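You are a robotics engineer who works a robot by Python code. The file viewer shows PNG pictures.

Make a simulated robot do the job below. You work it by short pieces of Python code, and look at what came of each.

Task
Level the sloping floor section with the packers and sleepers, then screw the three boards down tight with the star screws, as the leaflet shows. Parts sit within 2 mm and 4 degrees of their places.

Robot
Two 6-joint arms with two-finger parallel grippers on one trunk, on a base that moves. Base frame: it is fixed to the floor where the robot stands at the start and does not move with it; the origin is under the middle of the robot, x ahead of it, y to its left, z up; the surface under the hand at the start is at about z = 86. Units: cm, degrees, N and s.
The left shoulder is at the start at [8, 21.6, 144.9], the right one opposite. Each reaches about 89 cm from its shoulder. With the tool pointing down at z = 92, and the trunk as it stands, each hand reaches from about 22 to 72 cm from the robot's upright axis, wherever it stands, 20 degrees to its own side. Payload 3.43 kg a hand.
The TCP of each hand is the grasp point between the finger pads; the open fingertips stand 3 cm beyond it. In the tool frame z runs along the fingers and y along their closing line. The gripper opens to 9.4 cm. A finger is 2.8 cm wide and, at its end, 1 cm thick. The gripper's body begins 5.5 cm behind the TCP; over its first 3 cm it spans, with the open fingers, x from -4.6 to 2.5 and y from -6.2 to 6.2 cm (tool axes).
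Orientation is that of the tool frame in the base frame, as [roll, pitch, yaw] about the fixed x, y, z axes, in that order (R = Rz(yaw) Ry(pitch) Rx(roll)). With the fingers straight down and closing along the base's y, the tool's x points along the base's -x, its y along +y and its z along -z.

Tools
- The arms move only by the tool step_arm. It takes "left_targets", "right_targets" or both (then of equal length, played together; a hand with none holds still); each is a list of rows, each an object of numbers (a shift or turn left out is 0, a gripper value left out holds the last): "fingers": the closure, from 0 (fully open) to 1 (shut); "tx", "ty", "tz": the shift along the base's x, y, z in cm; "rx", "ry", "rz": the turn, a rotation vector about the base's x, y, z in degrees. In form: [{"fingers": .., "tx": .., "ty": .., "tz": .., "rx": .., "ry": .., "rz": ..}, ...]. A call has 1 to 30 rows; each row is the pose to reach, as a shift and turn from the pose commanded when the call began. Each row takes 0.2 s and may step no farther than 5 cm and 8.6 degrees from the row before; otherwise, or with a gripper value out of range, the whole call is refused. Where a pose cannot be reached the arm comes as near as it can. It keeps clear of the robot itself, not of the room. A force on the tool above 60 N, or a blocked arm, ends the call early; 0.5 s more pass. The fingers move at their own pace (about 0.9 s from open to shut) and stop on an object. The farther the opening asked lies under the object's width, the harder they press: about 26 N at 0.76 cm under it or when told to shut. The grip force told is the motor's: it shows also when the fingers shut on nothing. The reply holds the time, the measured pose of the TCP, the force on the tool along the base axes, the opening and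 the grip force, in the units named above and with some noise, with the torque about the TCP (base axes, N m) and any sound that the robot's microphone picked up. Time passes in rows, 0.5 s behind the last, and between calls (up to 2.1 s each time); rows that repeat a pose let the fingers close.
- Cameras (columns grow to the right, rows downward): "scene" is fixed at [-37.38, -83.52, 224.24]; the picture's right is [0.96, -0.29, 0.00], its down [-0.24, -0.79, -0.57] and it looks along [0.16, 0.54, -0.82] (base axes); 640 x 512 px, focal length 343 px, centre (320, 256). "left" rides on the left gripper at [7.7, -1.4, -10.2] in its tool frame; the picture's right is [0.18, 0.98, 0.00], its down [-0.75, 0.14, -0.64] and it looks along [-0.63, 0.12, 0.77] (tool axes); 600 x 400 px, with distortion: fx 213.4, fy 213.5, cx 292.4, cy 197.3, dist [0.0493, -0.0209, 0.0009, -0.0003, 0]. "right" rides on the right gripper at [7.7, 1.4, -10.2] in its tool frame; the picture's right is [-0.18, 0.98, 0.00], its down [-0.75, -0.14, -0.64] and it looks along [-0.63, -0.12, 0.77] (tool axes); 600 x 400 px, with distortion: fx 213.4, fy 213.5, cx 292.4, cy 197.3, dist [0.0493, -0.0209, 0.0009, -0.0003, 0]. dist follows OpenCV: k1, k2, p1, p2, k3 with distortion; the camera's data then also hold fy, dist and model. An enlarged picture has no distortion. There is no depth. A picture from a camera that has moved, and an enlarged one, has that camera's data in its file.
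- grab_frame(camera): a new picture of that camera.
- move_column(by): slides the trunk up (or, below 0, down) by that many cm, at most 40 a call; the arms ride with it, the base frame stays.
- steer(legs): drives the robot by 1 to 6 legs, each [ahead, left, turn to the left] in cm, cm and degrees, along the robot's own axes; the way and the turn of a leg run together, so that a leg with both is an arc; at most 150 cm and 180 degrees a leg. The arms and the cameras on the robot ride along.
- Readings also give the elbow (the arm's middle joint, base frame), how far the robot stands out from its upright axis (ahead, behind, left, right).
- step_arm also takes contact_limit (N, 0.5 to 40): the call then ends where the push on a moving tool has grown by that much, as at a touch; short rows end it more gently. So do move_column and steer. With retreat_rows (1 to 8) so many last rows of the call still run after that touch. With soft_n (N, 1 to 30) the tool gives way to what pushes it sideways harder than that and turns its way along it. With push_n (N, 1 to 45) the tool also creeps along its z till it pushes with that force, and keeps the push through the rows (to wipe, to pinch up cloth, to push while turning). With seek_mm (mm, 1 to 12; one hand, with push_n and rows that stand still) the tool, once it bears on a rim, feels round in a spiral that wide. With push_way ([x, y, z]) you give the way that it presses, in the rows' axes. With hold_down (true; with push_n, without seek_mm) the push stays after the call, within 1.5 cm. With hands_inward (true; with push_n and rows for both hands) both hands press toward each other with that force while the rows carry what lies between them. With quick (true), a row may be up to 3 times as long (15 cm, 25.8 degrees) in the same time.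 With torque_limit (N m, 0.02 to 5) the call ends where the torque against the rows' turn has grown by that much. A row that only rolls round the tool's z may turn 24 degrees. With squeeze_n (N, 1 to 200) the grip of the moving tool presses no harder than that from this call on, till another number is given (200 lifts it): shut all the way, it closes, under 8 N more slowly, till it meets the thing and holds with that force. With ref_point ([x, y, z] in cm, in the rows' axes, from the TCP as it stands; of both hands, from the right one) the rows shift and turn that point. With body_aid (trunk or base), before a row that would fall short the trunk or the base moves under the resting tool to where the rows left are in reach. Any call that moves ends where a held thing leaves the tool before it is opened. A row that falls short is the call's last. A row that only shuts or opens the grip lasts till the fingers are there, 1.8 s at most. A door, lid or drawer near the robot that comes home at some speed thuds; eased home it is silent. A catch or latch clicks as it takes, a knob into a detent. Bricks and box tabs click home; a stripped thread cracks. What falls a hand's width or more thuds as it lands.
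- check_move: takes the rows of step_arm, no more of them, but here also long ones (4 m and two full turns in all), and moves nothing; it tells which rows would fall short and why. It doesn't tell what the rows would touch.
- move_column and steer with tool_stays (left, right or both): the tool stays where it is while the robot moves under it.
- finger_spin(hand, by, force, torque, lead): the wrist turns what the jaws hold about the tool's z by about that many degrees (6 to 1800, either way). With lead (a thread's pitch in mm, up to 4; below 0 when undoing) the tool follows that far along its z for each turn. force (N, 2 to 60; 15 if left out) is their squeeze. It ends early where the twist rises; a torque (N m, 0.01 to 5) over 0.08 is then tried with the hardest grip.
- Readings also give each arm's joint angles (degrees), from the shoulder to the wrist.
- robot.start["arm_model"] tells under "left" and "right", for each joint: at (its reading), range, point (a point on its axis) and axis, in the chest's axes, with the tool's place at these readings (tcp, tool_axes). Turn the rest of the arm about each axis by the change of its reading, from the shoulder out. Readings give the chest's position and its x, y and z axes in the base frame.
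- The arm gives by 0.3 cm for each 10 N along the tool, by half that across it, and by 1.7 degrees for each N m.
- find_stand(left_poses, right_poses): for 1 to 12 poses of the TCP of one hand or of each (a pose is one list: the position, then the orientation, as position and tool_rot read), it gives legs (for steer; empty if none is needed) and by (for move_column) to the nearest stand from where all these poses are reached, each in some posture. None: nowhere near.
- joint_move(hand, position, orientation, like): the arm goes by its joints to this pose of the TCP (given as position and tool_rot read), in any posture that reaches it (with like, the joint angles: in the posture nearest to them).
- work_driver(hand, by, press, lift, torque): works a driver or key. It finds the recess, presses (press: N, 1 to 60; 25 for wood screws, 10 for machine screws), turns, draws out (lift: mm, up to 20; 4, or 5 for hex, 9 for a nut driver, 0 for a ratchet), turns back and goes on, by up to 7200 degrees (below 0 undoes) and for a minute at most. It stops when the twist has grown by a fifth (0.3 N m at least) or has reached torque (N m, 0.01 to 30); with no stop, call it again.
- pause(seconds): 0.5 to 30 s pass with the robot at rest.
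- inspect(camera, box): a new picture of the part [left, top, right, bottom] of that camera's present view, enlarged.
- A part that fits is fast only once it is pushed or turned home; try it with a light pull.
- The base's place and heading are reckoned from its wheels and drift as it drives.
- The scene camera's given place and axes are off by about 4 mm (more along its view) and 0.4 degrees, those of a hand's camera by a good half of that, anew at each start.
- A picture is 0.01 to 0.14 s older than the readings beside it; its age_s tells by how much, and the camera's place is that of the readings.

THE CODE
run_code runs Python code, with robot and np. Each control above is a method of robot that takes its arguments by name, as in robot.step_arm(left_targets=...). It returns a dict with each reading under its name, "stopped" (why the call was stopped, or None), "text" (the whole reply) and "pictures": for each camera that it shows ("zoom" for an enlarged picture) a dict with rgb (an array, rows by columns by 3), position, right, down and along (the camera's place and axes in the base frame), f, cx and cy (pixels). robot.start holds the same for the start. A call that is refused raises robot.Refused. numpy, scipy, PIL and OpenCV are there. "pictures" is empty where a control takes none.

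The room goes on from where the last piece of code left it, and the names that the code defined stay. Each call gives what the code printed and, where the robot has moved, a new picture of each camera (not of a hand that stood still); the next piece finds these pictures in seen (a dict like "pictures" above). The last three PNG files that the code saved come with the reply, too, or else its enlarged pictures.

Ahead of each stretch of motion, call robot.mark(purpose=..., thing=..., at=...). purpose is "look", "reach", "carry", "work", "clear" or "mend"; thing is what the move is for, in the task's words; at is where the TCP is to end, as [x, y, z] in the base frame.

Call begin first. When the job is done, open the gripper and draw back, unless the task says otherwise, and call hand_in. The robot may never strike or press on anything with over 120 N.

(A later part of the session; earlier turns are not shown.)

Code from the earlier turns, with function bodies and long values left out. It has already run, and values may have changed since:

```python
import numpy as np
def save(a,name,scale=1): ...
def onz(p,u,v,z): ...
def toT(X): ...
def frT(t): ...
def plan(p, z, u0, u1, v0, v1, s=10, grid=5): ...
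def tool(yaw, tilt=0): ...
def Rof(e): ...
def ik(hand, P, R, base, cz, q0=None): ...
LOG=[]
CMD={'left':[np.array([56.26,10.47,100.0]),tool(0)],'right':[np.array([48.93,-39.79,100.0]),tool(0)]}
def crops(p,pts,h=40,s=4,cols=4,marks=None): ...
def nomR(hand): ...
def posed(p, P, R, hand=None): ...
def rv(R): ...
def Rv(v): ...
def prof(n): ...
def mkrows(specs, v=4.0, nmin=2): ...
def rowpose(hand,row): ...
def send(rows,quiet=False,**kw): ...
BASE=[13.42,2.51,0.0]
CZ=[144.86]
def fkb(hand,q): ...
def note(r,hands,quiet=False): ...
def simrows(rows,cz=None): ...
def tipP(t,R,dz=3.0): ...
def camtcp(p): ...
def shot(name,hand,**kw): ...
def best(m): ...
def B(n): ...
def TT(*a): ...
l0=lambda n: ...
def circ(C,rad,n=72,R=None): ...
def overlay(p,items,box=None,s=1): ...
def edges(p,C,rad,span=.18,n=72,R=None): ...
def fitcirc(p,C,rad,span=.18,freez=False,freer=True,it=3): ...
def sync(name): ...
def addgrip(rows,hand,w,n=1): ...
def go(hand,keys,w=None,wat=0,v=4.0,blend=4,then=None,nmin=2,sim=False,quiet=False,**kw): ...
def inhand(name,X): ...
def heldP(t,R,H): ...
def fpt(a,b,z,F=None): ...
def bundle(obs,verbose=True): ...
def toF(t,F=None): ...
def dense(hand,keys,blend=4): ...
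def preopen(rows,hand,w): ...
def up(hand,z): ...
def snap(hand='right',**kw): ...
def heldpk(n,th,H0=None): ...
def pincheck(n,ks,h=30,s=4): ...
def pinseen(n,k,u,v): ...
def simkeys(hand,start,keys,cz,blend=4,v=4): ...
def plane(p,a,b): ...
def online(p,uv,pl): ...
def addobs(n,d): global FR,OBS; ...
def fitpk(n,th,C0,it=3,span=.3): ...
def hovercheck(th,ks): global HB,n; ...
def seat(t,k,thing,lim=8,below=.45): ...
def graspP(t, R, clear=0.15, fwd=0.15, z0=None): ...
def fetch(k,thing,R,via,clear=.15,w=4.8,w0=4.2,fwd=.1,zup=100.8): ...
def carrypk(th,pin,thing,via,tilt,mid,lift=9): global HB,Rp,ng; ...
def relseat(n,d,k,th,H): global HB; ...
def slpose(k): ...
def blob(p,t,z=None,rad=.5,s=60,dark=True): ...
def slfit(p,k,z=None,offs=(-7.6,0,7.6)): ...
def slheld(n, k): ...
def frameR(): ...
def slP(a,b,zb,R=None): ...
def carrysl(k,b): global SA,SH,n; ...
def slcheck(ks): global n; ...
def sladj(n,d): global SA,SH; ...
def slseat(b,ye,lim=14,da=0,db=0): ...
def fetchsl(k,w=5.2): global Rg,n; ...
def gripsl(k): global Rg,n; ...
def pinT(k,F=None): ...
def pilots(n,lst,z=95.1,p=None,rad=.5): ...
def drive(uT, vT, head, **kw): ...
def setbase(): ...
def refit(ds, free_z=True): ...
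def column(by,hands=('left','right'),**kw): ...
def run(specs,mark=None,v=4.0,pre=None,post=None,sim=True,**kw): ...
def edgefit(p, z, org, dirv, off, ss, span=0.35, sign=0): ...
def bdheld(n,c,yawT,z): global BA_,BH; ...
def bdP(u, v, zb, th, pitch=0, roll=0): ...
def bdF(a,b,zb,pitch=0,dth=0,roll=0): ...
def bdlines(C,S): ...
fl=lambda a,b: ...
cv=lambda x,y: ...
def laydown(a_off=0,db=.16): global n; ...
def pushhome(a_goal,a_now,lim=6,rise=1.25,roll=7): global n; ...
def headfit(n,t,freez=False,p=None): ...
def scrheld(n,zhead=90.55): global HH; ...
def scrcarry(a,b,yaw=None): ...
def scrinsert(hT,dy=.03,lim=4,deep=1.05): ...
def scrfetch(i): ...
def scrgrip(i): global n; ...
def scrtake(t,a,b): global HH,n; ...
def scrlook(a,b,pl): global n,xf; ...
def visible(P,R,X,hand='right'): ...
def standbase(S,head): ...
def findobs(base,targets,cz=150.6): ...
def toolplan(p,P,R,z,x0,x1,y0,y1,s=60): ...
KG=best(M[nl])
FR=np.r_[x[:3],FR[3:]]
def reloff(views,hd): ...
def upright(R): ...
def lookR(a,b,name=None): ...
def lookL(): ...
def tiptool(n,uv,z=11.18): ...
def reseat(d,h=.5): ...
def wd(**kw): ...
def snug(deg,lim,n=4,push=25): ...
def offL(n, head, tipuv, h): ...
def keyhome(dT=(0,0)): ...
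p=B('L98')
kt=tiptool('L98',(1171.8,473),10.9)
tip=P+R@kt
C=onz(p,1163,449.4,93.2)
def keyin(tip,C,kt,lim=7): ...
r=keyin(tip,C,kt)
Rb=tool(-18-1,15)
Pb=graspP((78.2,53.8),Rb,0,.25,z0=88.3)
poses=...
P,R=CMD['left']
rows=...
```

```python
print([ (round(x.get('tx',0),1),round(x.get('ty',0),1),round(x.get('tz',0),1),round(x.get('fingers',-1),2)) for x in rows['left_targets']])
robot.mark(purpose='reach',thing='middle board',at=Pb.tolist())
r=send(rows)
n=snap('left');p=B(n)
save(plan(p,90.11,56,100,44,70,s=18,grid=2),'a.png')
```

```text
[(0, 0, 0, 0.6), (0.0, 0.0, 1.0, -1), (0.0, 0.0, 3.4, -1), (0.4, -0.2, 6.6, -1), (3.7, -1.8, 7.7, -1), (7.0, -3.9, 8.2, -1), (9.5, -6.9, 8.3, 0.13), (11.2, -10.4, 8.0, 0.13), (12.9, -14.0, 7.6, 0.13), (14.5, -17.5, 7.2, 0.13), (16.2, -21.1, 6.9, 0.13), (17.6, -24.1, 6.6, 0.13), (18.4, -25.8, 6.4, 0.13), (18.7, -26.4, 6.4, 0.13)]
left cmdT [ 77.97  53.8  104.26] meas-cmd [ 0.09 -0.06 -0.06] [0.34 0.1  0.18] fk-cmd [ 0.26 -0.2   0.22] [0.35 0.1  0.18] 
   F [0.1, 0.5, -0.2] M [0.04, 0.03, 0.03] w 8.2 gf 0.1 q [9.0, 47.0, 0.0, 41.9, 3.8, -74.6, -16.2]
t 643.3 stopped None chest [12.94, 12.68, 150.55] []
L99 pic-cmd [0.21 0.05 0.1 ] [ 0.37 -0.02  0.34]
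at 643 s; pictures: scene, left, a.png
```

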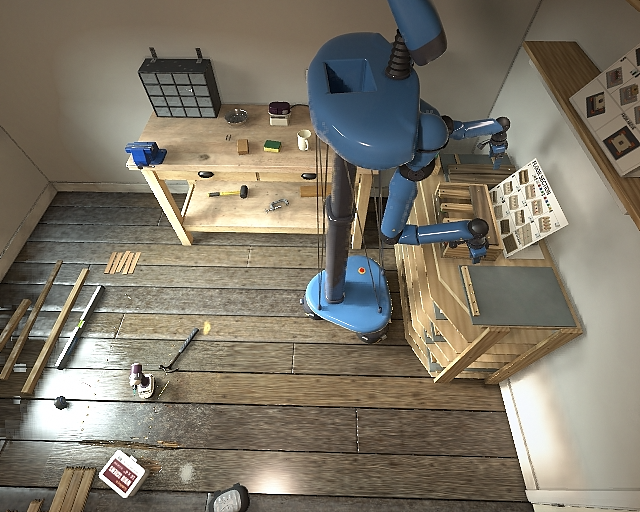

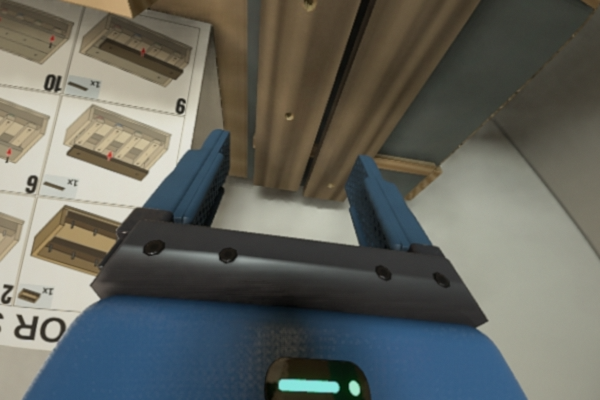

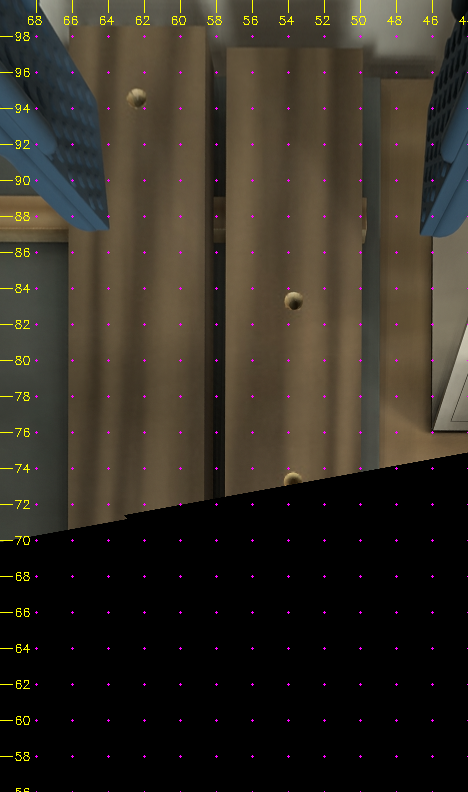

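```python
for off,nm in ((57.5,'bA left'),(49.93,'bA right'),(58.65,'bB right')):
    e=edgefit(p,90.11,(0,0),(1,0),off,[75,78,81,84,91,94],span=.3);print(nm,e[:,0].round(2),e[:,1].round())
r=column(-9)
n=snap('left');p=B(n)
for off,nm in ((57.5,'bA left'),(49.93,'bA right'),(58.65,'bB right')):
    e=edgefit(p,90.11,(0,0),(1,0),off,[75,77,79,81,83,85],span=.3);print(nm,e[:,0].round(2),e[:,1].round())
save(plan(p,90.11,70,90,46,62,s=40,grid=1),'a.png')
```

```text
bA left [57.5  57.48 57.47 57.47 57.43 57.43] [25. 23. 20. 19. 14.  9.]
bA right [49.95 49.93 49.91 49.9  49.87 49.86] [ 4.  5. 10. 11.  5.  3.]
bB right [58.65 58.64 58.63 58.62 58.61 58.6 ] [11. 10.  8.  8.  7.  8.]
left cmdT [78.2  53.77 95.35] meas-cmd [-0.19  0.03 -0.02] [-0.01  0.02 -0.04] fk-cmd [-0.02 -0.13  0.  ] [-0.11  0.04 -0.04] 
   F [-0.3, -0.8, 0.8] M [0.01, 0.0, 0.03] w 8.2 gf 0.1 q [9.0, 46.8, 0.0, 42.1, 3.9, -74.6, -16.2]
right cmdT [53.05 -8.85 95.9 ] meas-cmd [ 0.11  0.17 -0.08] [-0.   -0.08  0.  ] fk-cmd [ 0.09 -0.07  0.07] [-0.03 -0.07 -0.04] 
   F [0.3, -0.2, 0.3] M [0.05, 0.03, 0.01] w 2.2 gf 0.1 q [16.1, -8.6, 0.0, 123.9, 5.9, -97.9, -16.7]
t 645.0 stopped None chest [12.99, 12.6, 141.51] []
L100 pic-cmd [-0.08  0.05 -0.08] [-0.01  0.07  0.05]
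bA left [57.41 57.4  57.39 57.39 57.38 57.37] [28. 24. 23. 23. 22. 19.]
bA right [49.85 49.84 49.84 49.83 49.82 49.81] [ 4.  4.  5. 11. 14. 14.]
bB right [58.56 58.55 58.56 58.55 58.55 58.53] [11.  9.  8. 10.  9.  9.]
at 645 s; pictures: scene, right, left, a.png
```

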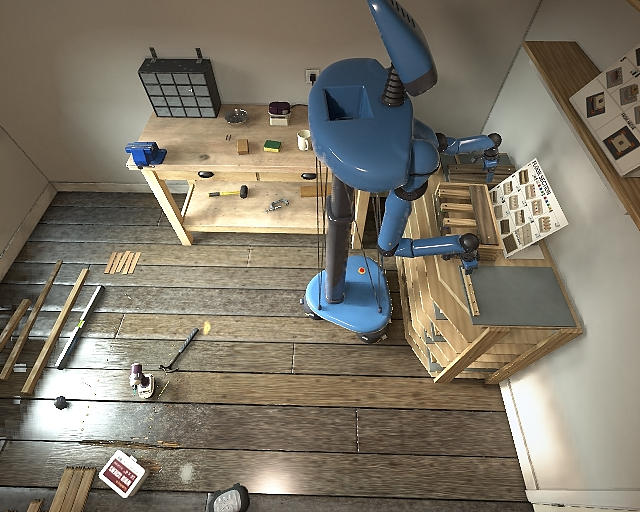

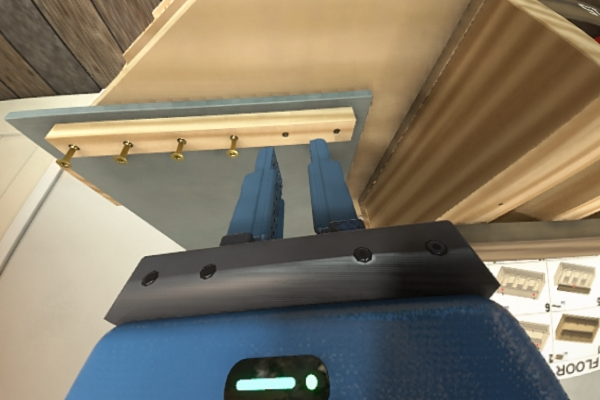

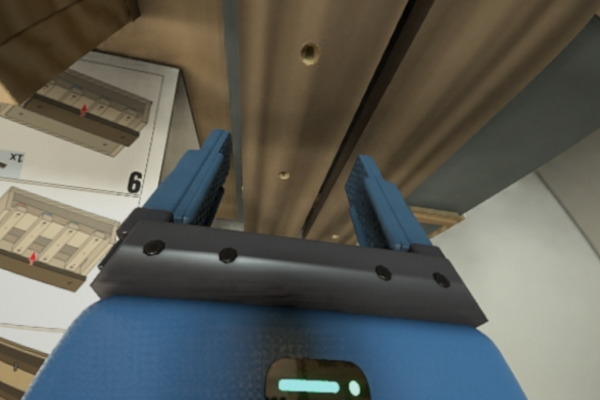

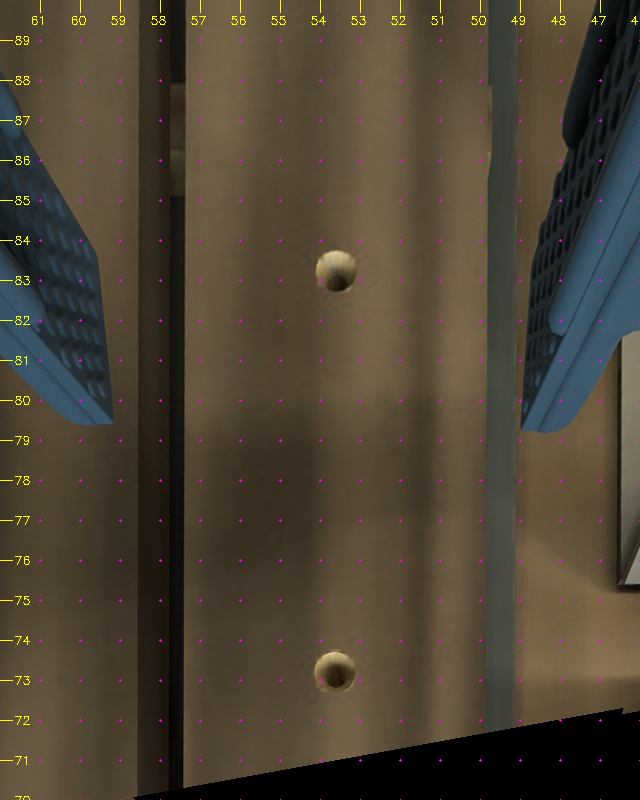

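```python
P,R=CMD['left']
L=lambda x,y:np.array([P+R@np.array([x,y,z]) for z in np.linspace(-1,2.64,12)])
im=np.hstack([overlay(p,[L(1.57,-4.11),L(1.57,-5.12),L(-1.2,-4.11)],[720,480,960,760],2),overlay(p,[L(1.57,4.11),L(1.57,5.12),L(-1.2,4.11)],[1350,590,1590,870],2)]);save(im,'a.png');print(R[:,1],toT(R[:,1]))
```

```text
[0.32 0.95 0.  ] [0.01 1.   0.  ]
at 645 s; pictures: a.png
```

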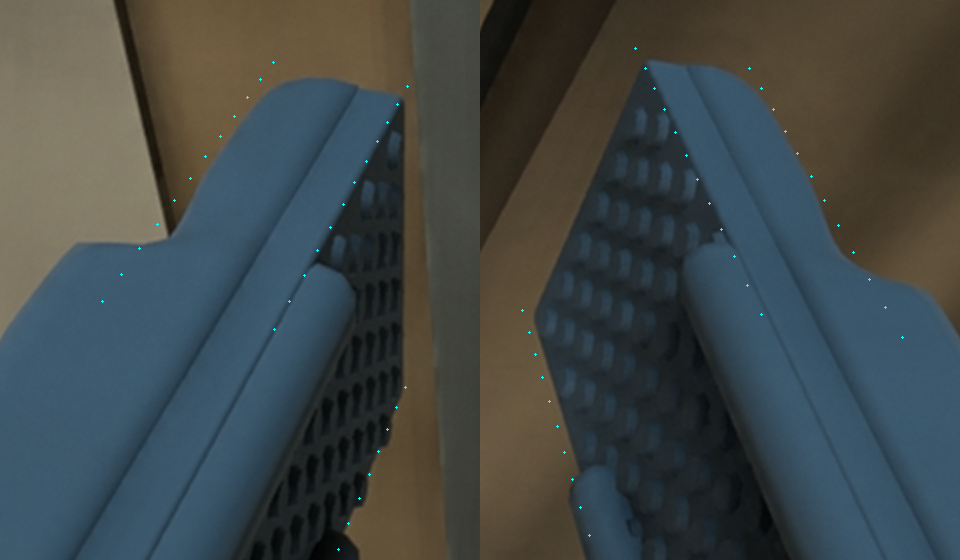

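```python
Rb=tool(-18.2,15);Pg=graspP((78.22,53.37),Rb,0,.25,z0=88.3)
robot.mark(purpose='reach',thing='middle board',at=Pg.tolist())
r=go('left',[(Pg+[0,0,2.7],Rb),(Pg,Rb)],v=.5,blend=.3,contact_limit=6)
print('left to go',r['left_position'][2]-Pg[2]);save(np.zeros((8,8,3)),'a.png')
```

```text
CMD reset left
left cmdT [77.94 53.53 92.9 ] meas-cmd [0. 0. 0.] [0. 0. 0.] fk-cmd [ 0.1  -0.18  0.17] [-0.11 -0.08 -0.  ] 
   F [0.7, -1.1, -0.1] M [0.01, 0.0, 0.0] w 8.19 gf 0.1 q [8.9, 47.7, 0.0, 36.2, 4.3, -69.7, -15.9]
t 647.0 stopped stopped in row 8 (left hand): the force on the tool changed by as much as was asked; the commanded pose now lies on the row's line, as far along as the tool got chest [13.05, 12.52, 141.47] ["stopped in row 8 (left hand): the force on the tool changed by as much as was asked; the commanded pose now lies on the row's line, as far along as the tool got"]
left to go 1.6436099177859091
at 647 s; pictures: scene, left, a.png
```

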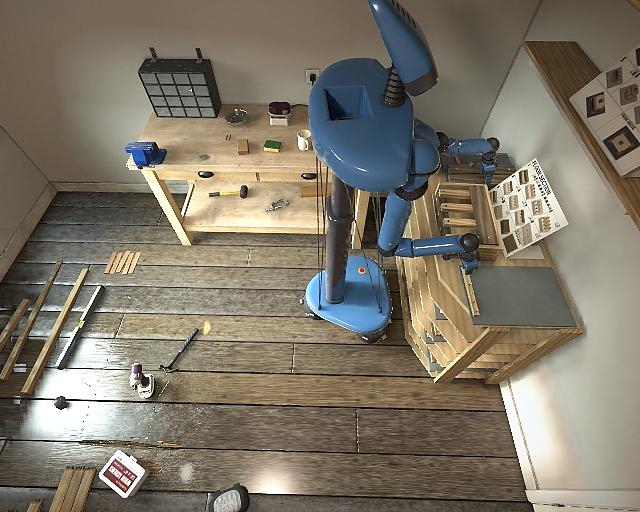

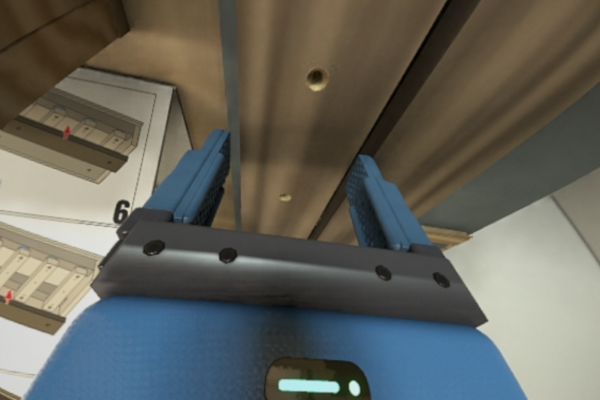

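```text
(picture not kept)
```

```python
n=snap('left');p=B(n);P,R=CMD['left'];print(toT(P))
for off,nm in ((57.4,'bA left'),(49.85,'bA right'),(58.55,'bB right')):
    e=edgefit(p,90.11,(0,0),(1,0),off,[72,73,74,75,76],span=.3);print(nm,e[:,0].round(2),e[:,1].round())
print('finger',toT(P+R@[1.57,4.14,2.64]),toT(P+R@[1.57,5.1,2.64]))
save(overlay(p,[L(1.57,4.11),L(1.57,5.12)],[1370,560,1570,720],4),'a.png')
```

```text
L101 pic-cmd [ 0.09 -0.02  0.09] [0.07 0.09 0.02]
[78.04 53.46 93.01]
bA left [57.51 57.51 57.51 57.51 57.5 ] [44. 37. 34. 28. 25.]
bA right [49.92 49.91 49.91 49.91 49.91] [6. 5. 5. 5. 5.]
bB right [58.7 58.7 58.7 58.7 58.7] [15. 12. 12. 10. 10.]
finger [77.21 57.59 90.04] [77.22 58.55 90.03]
at 647 s; pictures: a.png
```

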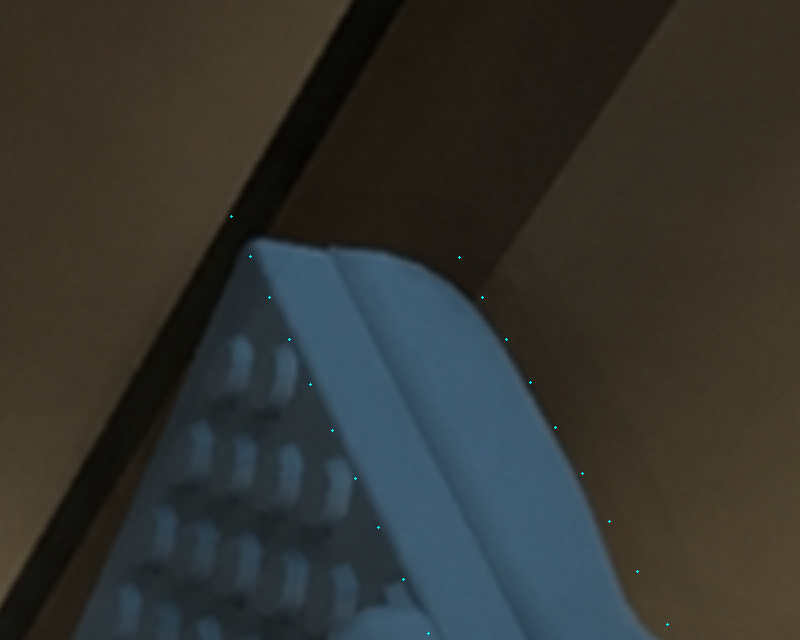

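```python
P,R=CMD['left'];Pg=np.r_[P[:2],Pg[2]]+frT([0,.05,0])
r=go('left',[(np.r_[Pg[:2],P[2]+.1],R,.2),(Pg,R)],v=.3,blend=.02,contact_limit=8)
print('left to go',r['left_position'][2]-Pg[2]);save(np.zeros((8,8,3)),'a.png')
```

```text
CMD reset left
left cmdT [78.11 53.58 93.01] meas-cmd [0. 0. 0.] [0. 0. 0.] fk-cmd [ 0.02 -0.18  0.03] [-0.06  0.   -0.04] 
   F [2.2, -0.2, 2.8] M [0.1, -0.1, -0.08] w 8.22 gf 0.4 q [8.7, 47.6, 0.0, 36.3, 3.6, -69.3, -15.6]
t 648.9 stopped stopped in row 7 (left hand): the force on the tool changed by as much as was asked; the commanded pose now lies on the row's line, as far along as the tool got chest [12.84, 12.58, 141.58] ["stopped in row 7 (left hand): the force on the tool changed by as much as was asked; the commanded pose now lies on the row's line, as far along as the tool got"]
left to go 1.7536099177859086
at 649 s; pictures: scene, a.png
```

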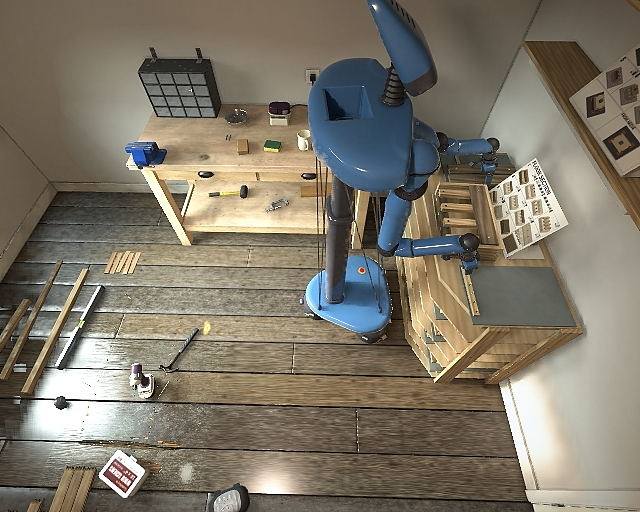

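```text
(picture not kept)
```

```python
r=robot.pause(seconds=2);LOG.append(r);F=toT(r['left_ft_force']);Mq=toT(r['left_ft_torque']);print(F,Mq,r['text'][:400])
n=snap('left');p=B(n);P,R=CMD['left'];print(toT(P))
for off,nm in ((57.5,'bA left'),(49.9,'bA right'),(58.65,'bB right')):
    e=edgefit(p,90.11,(0,0),(1,0),off,[72,73,74,75,76],span=.3);print(nm,(e[:,0]-toT(P)[1]).round(2),e[:,1].round())
save(overlay(p,[L(1.57,4.11),L(1.57,5.12)],[1370,560,1570,720],4),'a.png')
```

```text
[ 1.8  -0.68  2.1 ] [ 0.12 -0.05 -0.03] clock: 650.9
left_position: [90.82, 26.85, 93.03]
left_tool_rot: [179.8, 15.1, 161.5]
left_ft_force: [1.5, -1.2, 2.1]
left_mean force: [0.98, -0.38, 2.87]
left_ft_torque: [0.1, -0.08, -0.03]
left_grip_width: 8.21
left_grip_force: 0.1
left_joint angles: [8.8, 47.4, 0.0, 36.7, 3.9, -69.5, -15.9]
left_elbow: [54.37, 30.3, 119.8]
right_position: [47.64, -24.8, 95.9]
right_tool_rot: [179.8, 18.2, 170.2
L102 pic-cmd [-0.02 -0.04  0.02] [-0.4  -0.01 -0.13]
[78.11 53.49 93.04]
bA left [3.97 3.97 3.96 3.96 3.96] [44. 36. 33. 27. 25.]
bA right [-3.57 -3.57 -3.58 -3.58 -3.58] [6. 5. 5. 4. 4.]
bB right [5.15 5.14 5.13 5.13 5.12] [16. 13. 13. 10.  9.]
at 651 s; pictures: scene, a.png
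```

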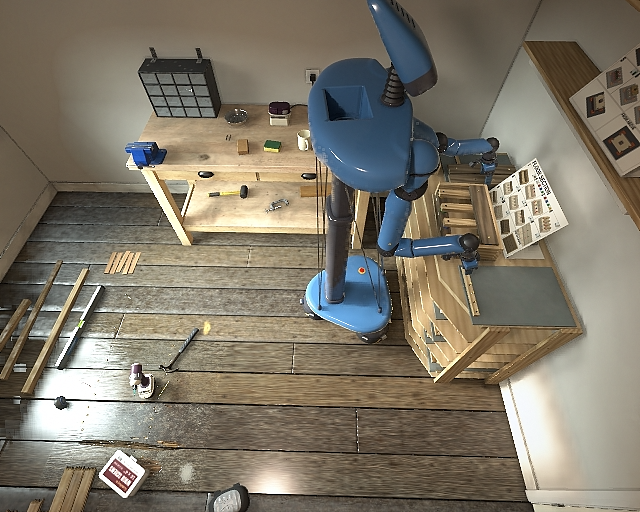

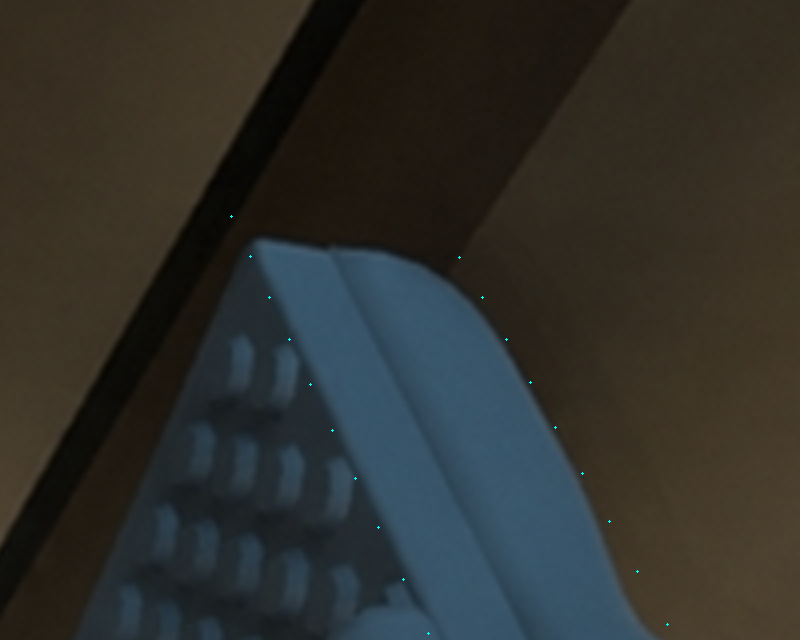

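```python
robot.mark(purpose='mend',thing='gap beside the middle board',at=CMD['left'][0].tolist())
def rw(u,v,z):
    x=frT([u,v,z]);return dict(tx=float(x[0]),ty=float(x[1]),tz=float(x[2]))
r=send({'left_targets':[rw(0,.05,-.18),rw(0,.3,-.2),rw(0,.6,-.2),rw(0,.65,-.15),rw(0,.55,.3),rw(0,.05,.3)]})
n=snap('left');p=B(n);P,R=CMD['left'];print(toT(P))
for off,nm in ((57.5,'bA left'),(49.9,'bA right'),(58.9,'bB right')):
    e=edgefit(p,90.11,(0,0),(1,0),off,[72,73,74,75,76],span=.5);print(nm,(e[:,0]-toT(P)[1]).round(2),e[:,1].round())
save(overlay(p,[L(1.57,4.11),L(1.57,5.12)],[1370,520,1610,720],3),'a.png')
```

```text
left cmdT [78.11 53.54 93.34] meas-cmd [-0.22  0.12 -0.15] [-0.11  0.25  0.28] fk-cmd [ 0.01 -0.08 -0.02] [-0.19  0.12  0.17] 
   F [0.5, 0.0, 0.0] M [0.02, 0.02, -0.02] w 8.21 gf 0.1 q [8.9, 47.4, 0.0, 37.2, 4.1, -70.1, -15.8]
t 652.6 stopped None chest [12.89, 12.57, 141.58] []
L103 pic-cmd [-0.19  0.1  -0.2 ] [-0.18  0.18  0.24]
[78.01 53.52 93.24]
bA left [3.99 3.98 3.98 3.98 3.96] [54. 45. 46. 37. 32.]
bA right [-3.57 -3.58 -3.58 -3.58 -3.59] [10.  9.  8.  7.  6.]
bB right [5.73 5.71 5.68 5.63 5.61] [19. 17. 17. 14. 12.]
at 653 s; pictures: scene, a.png
```

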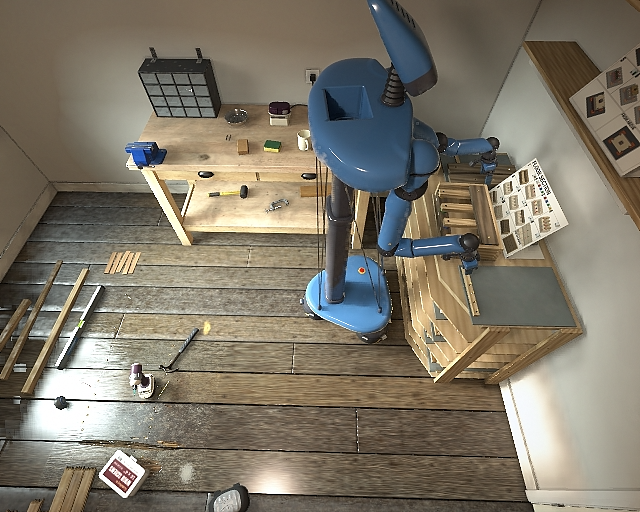

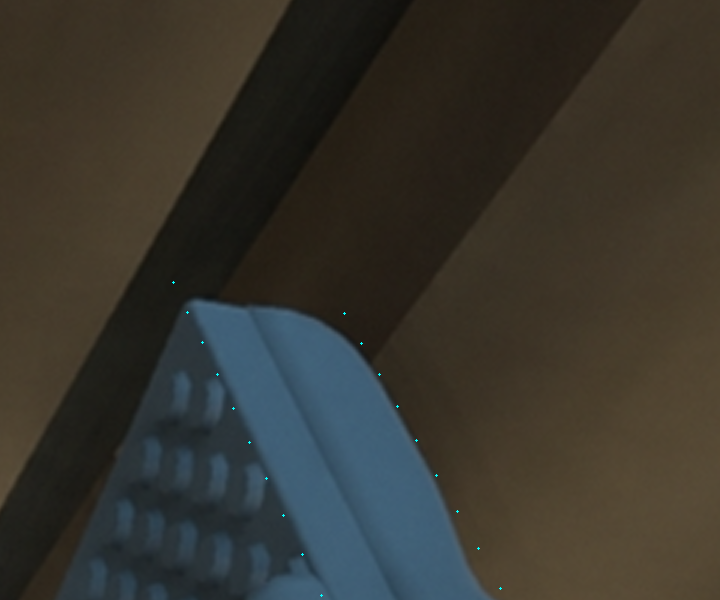

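```python
P,R=CMD['left'];Pg=np.r_[P[:2],Pg[2]]+frT([0,.03,0])
robot.mark(purpose='reach',thing='middle board',at=Pg.tolist())
r=go('left',[(Pg,R)],v=.45,contact_limit=8)
print('left to go',r['left_position'][2]-Pg[2]);save(np.zeros((8,8,3)),'a.png')
```

```text
left cmdT [78.01 53.55 91.26] meas-cmd [-0.04  0.13  0.02] [-0.03  0.11  0.04] fk-cmd [ 0.07 -0.02  0.13] [-0.04 -0.07 -0.  ] 
   F [-0.2, 0.4, -1.0] M [0.01, 0.0, 0.02] w 8.21 gf 0.1 q [9.0, 49.4, 0.0, 29.7, 4.3, -64.6, -16.3]
t 654.5 stopped None chest [12.88, 12.6, 141.58] []
left to go 0.0236099177859046
at 655 s; pictures: scene, left, a.png
```

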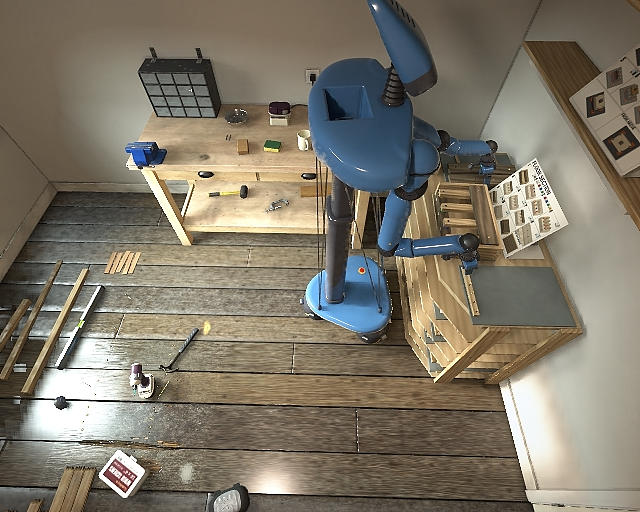

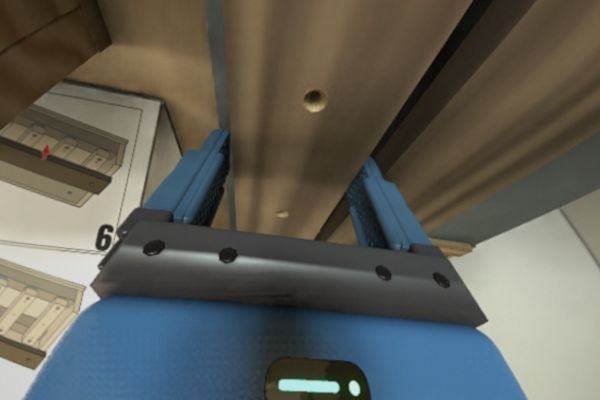

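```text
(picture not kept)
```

```python
r=send({'left_targets':[dict(fingers=1-6.4/9.4)]})
n=snap('left');p=B(n);P,R=CMD['left'];print(toT(P))
v0=toT(P)[1]
eL=edgefit(p,90.11,(0,0),(1,0),v0+3.79,[72,73,74,75,82,84],span=.3);eR=edgefit(p,90.11,(0,0),(1,0),v0-3.79,[72,73,74,75,82,84],span=.3);print(eL.round(2).T,eR.round(2).T)
save(plan(p,90.11,70,90,46,62,s=40,grid=1),'a.png')
```

```text
left cmdT [78.01 53.55 91.26] meas-cmd [-0.02  0.13 -0.02] [0.09 0.18 0.06] fk-cmd [0.03 0.02 0.01] [ 0.07  0.03 -0.01] 
   F [1.7, 0.9, 1.1] M [0.0, 0.22, -0.04] w 7.49 gf 26.2 q [9.0, 49.5, 0.0, 29.3, 4.2, -64.4, -16.3]
t 655.3 stopped None chest [12.88, 12.6, 141.58] []
L104 pic-cmd [-0.04  0.19 -0.1 ] [0.1  0.06 0.1 ]
[77.98 53.64 91.23]
[[57.47 57.47 57.46 57.46 57.45 57.44]
 [36.79 30.87 24.51 20.96 25.68 25.35]] [[49.94 49.93 49.93 49.93 49.9  49.89]
 [ 6.9   7.22  6.03  4.44 12.17 13.  ]]
at 655 s; pictures: scene, left, a.png
```

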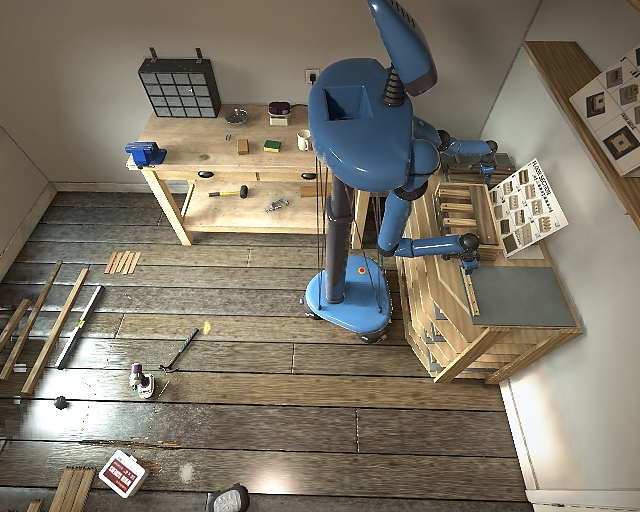

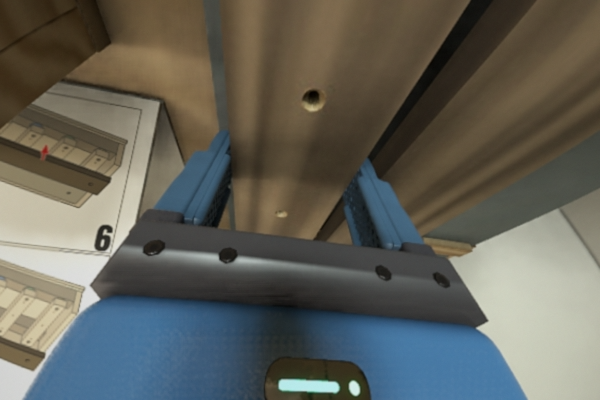

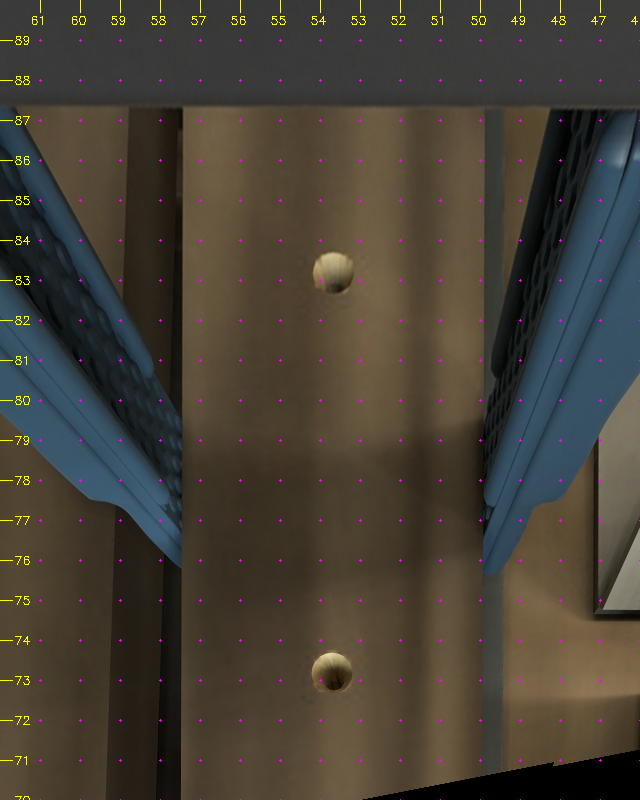

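```python
bdheld(n,(78.19,53.69),-.18,90.11)
a0=-1.75;Pe,Re=bdF(a0,0,97.7)
robot.mark(purpose='carry',thing='middle board',at=Pe.tolist())
r=column(9)
assert r['stopped'] is None and r['left_grip_width']>7.3
P,R=CMD['left']
keys=[bdP(76.5,53,99,6),bdP(70.5,47,99.2,35),bdP(63.5,34,99.2,70),bdF(a0,1.5,98.9,0,-2),(Pe,Re,.6)]
r=run({'left':dict(keys=keys,blend=[1.5,5,5,1.5])})
n=snap('left');p=B(n);P,R=CMD['left']
save(overlay(p,bdlines(P+R@BH,R@BA_),[0,0,2400,1100],.5),'a.png')
```

```text
BH [0.09 0.05 1.14]
left cmdT [ 77.98  53.64 100.16] meas-cmd [-0.06 -0.03  0.01] [-0.08  0.13 -0.  ] fk-cmd [-0.01 -0.22  0.15] [-0.12 -0.04 -0.16] 
   F [0.0, 0.1, -2.5] M [0.02, 0.03, -0.01] w 7.48 gf 25.9 q [8.9, 49.2, 0.0, 30.1, 4.3, -64.9, -16.3]
right cmdT [ 53.05  -8.85 104.82] meas-cmd [-0.05  0.09 -0.07] [-0.08  0.04 -0.03] fk-cmd [ 0.02 -0.03  0.  ] [ 0.02  0.02 -0.04] 
   F [0.2, 0.5, 0.2] M [0.02, 0.0, 0.0] w 2.2 gf 0.0 q [16.1, -8.7, 0.0, 123.9, 5.9, -97.9, -16.7]
t 657.0 stopped None chest [13.1, 12.62, 150.38] []
left 16 rows; margin 7.2 err 0.00 minJ4 38 elbow z 118 end q [ -31.   21.    0.   81.  -14. -107.  108.] elbowT [ 29.    31.26 117.87]
left cmdT [ 58.12  22.93 100.72] meas-cmd [-0.09  0.2   0.13] [-0.15 -0.38  0.03] fk-cmd [-0.01  0.04  0.21] [-0.12 -0.4  -0.  ] 
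   F [0.6, 0.8, -1.3] M [0.02, 0.01, 0.02] w 7.48 gf 26.0 q [-31.1, 20.3, 0.0, 81.6, -14.6, -106.7, 108.3]
t 660.6 stopped None chest [13.08, 12.62, 150.38] []
L105 pic-cmd [-0.04  0.17  0.09] [-0.22 -0.5   0.1 ]
at 661 s; pictures: scene, right, left, a.png
```

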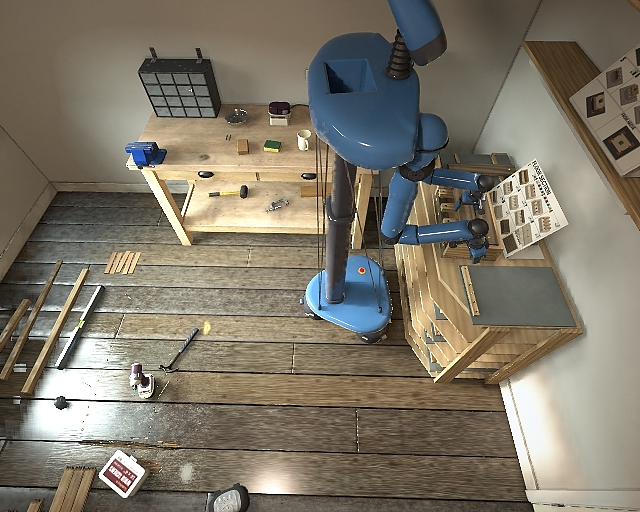

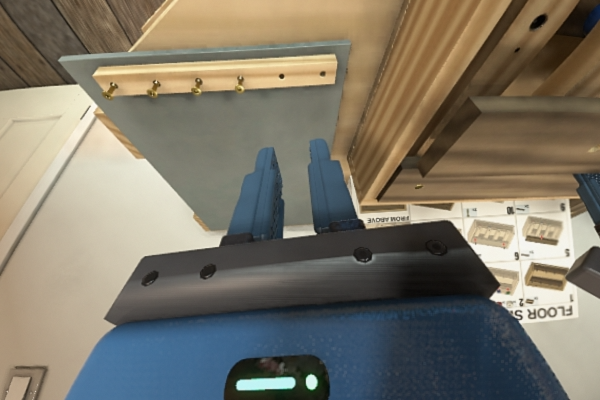

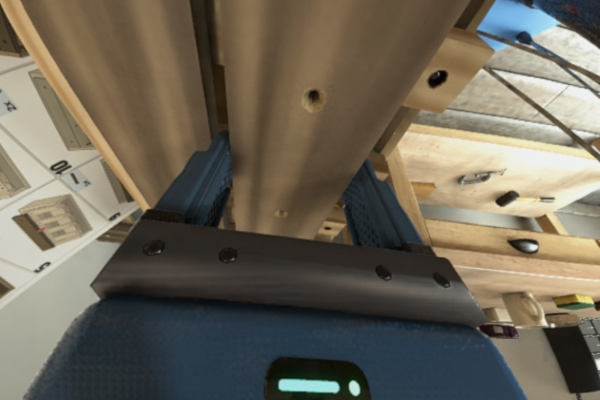

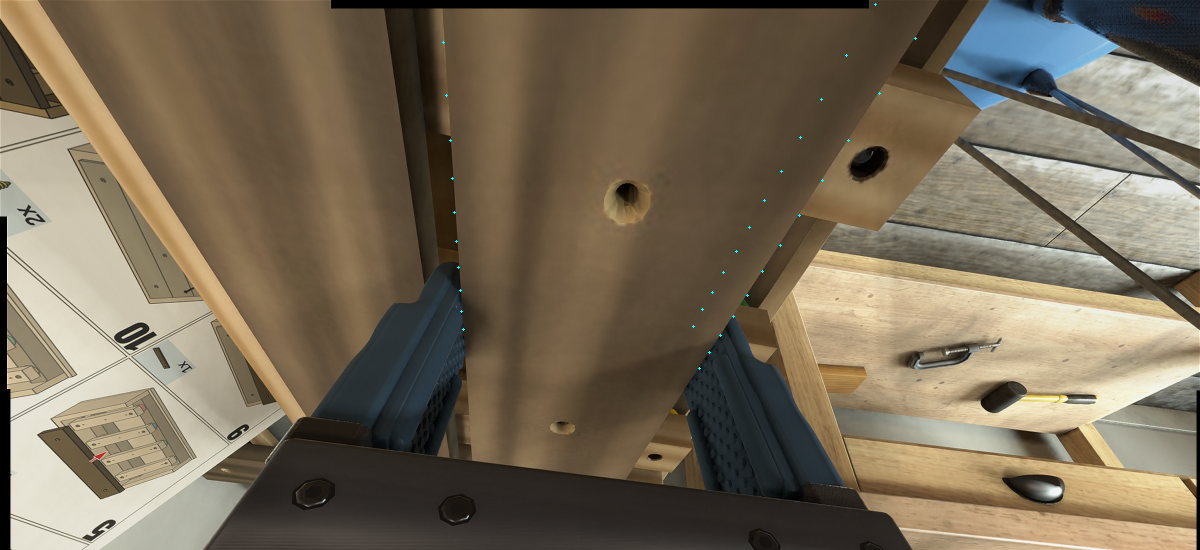

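```python
nr=snap('right');pr=B(nr)
C=P+R@BH;S=R@BA_;print(toF(toT(C)),np.degrees(S[2]))
items=bdlines(C,S)[:5]+[fl((-11.4,-19.1,96.25),(11.4,-19.1,96.25)),fl((3.82,-19,97.03),(3.82,0,97.03))]
save(overlay(pr,items,[1450,100,2400,900],1.1),'a.png')
```

```text
R106 pic-cmd [-0.04  0.19 -0.05] [ 0.03 -0.09 -0.05]
[-1.82  0.09 99.76] [ 0.01 -0.45 57.29]
at 661 s; pictures: a.png
```

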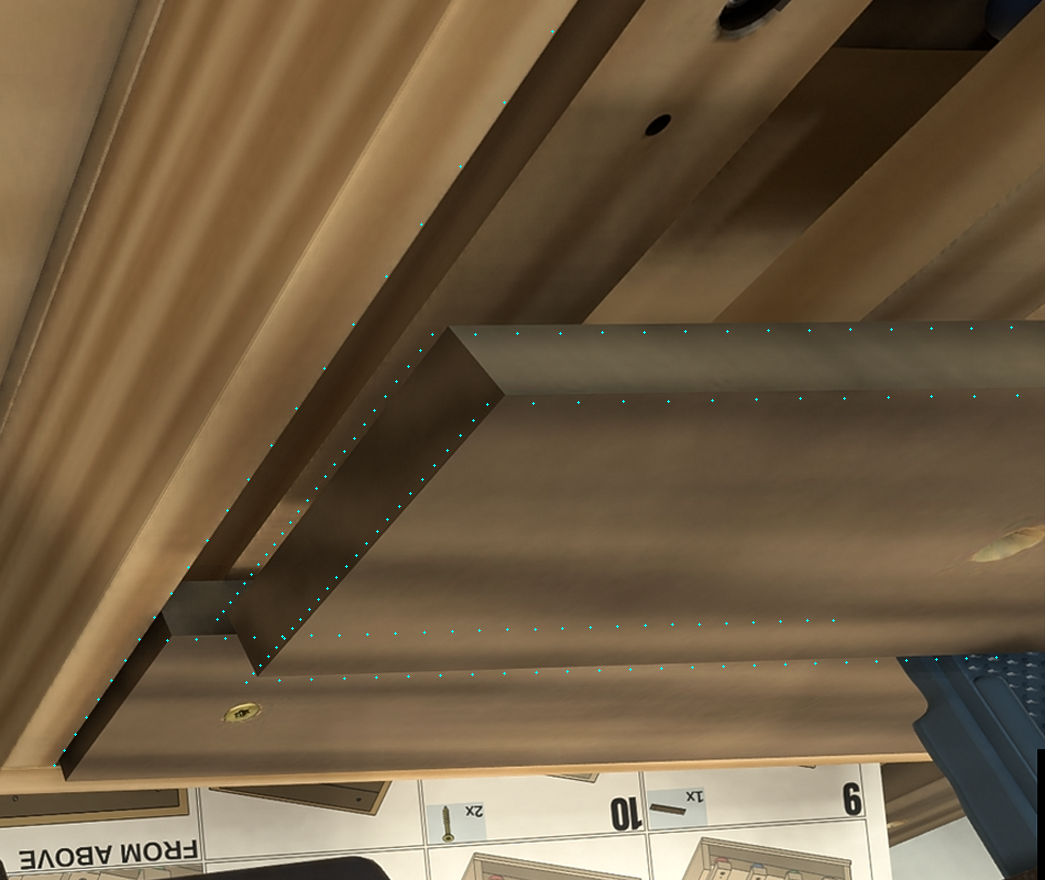

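```python
r=go('left',[bdF(a0,.4,97.2,2),bdF(a0,.4,96.4,2),bdF(a0,-.7,96.4,2)],v=.4,blend=.3,contact_limit=3.5)
P,R=np.array(r['left_position']),Rof(r['left_tool_rot']);print('centre',toF(toT(P+R@BH)))
nr=snap('right');pr=B(nr);C=P+R@BH;S=R@BA_
items=bdlines(C,S)[:5]+[fl((-11.4,-19.1,96.25),(11.4,-19.1,96.25))]
save(overlay(pr,items,[1450,100,2400,900],1.0),'a.png')
```

```text
CMD reset left
left cmdT [58.14 22.67 99.3 ] meas-cmd [0. 0. 0.] [0. 0. 0.] fk-cmd [ 0.18 -0.1   0.14] [-0.1  0.   0. ] 
   F [0.8, 0.9, -2.5] M [0.01, 0.0, 0.01] w 7.48 gf 25.9 q [-31.9, 21.5, 0.0, 76.8, -15.8, -104.6, 109.5]
t 662.9 stopped stopped in row 9 (left hand): the force on the tool changed by as much as was asked; the commanded pose now lies on the row's line, as far along as the tool got chest [12.89, 12.53, 150.51] ["stopped in row 9 (left hand): the force on the tool changed by as much as was asked; the commanded pose now lies on the row's line, as far along as the tool got"]
centre [-1.72 -0.22 98.18]
R107 pic-cmd [-0.08  0.07  0.07] [ 0.01  0.1  -0.03]
at 663 s; pictures: scene, left, a.png
```

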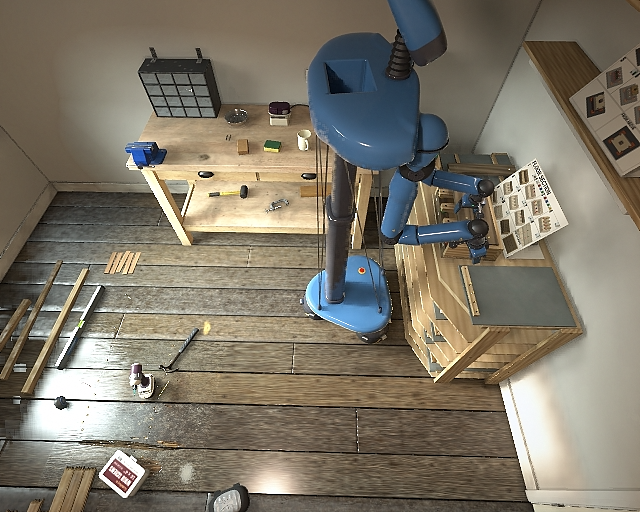

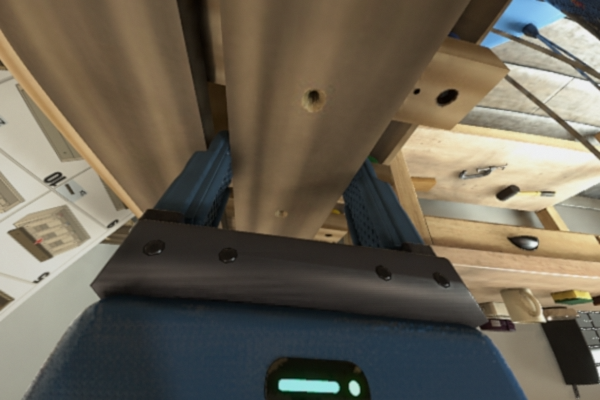

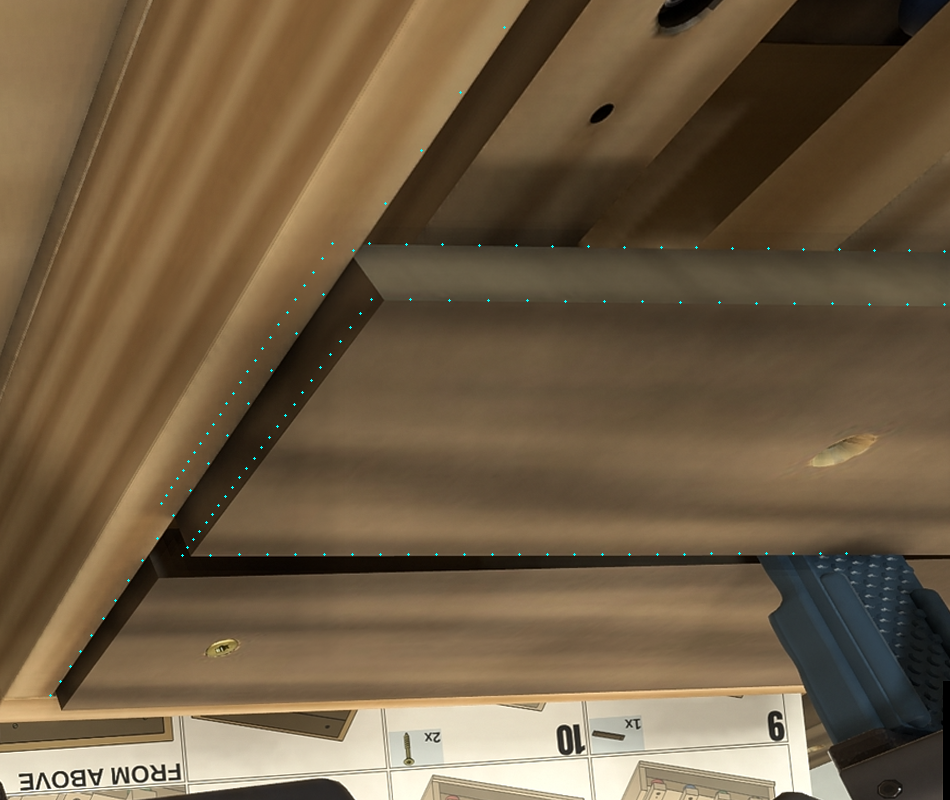

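```python
r=laydown()
```

```text
L108 pic-cmd [ 0.07 -0.02  0.13] [-0.06  0.05  0.1 ]
now [-1.6  -0.24 98.29]
CMD reset left
left cmdT [58.24 22.96 98.02] meas-cmd [0. 0. 0.] [0. 0. 0.] fk-cmd [ 0.08 -0.26  0.19] [-0.01  0.04 -0.05] 
   F [-0.6, -0.6, -1.7] M [0.15, 0.0, -0.08] w 7.48 gf 26.4 q [-31.2, 20.9, 0.0, 75.8, -14.3, -102.0, 109.5]
t 665.2 stopped stopped in row 7 (left hand): the force on the tool changed by as much as was asked; the commanded pose now lies on the row's line, as far along as the tool got chest [12.93, 12.57, 150.44] ["stopped in row 7 (left hand): the force on the tool changed by as much as was asked; the commanded pose now lies on the row's line, as far along as the tool got"]
centre [-1.64  0.04 96.9 ]
at 665 s; pictures: scene, left, a.png
```

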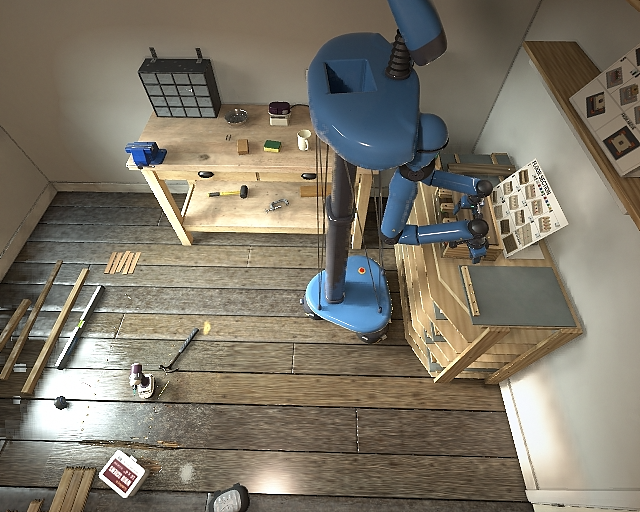

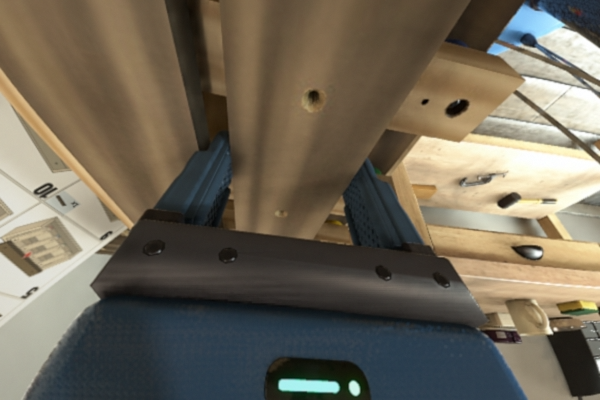

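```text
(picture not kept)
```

```python
n=snap('left');p=B(n);nr=snap('right');pr=B(nr);P,R=CMD['left'];c=toF(toT(P+R@BH));print(c,np.degrees((R@BA_)[2]))
A_=np.array([np.cos(np.radians(FR[2])),np.sin(np.radians(FR[2]))]);Bv_=np.array([-A_[1],A_[0]])
# offsets are along -a when running along +b
for off,nm in ((-3.82,'board1 near'),(-(c[0]+3.79),'board2 far'),(-(c[0]-3.79),'board2 near')):
    e=edgefit(p,c[2],FR[:2],Bv_,off,[-8,-6,-4,-3],span=.35);print(nm,(-e[:,0]).round(2),e[:,1].round())
items=[fl((c[0]-3.79,-19,97.03),(c[0]-3.79,0,97.03)),fl((c[0]+3.79,-19,97.03),(c[0]+3.79,0,97.03)),fl((c[0]-3.79,-19,95.13),(c[0]-3.79,0,95.13)),fl((3.82,-19,97.03),(3.82,0,97.03))]
save(overlay(pr,items,[1450,100,2400,900],1.0),'a.png')
```

```text
L109 pic-cmd [ 0.04 -0.12  0.1 ] [-0.05  0.07  0.2 ]
R110 pic-cmd [-0.06  0.17  0.05] [-0.    0.07 -0.03]
[-1.53 -0.09 97.02] [ 0.17 -0.09 57.3 ]
board1 near [4.16 3.96 3.98 3.98] [ 0. 44. 31. 28.]
board2 far [2.14 2.23 2.24 2.24] [ 6. 11. 41. 35.]
board2 near [-5.3  -5.29 -5.29 -5.29] [16. 23. 27. 20.]
at 665 s; pictures: a.png
```

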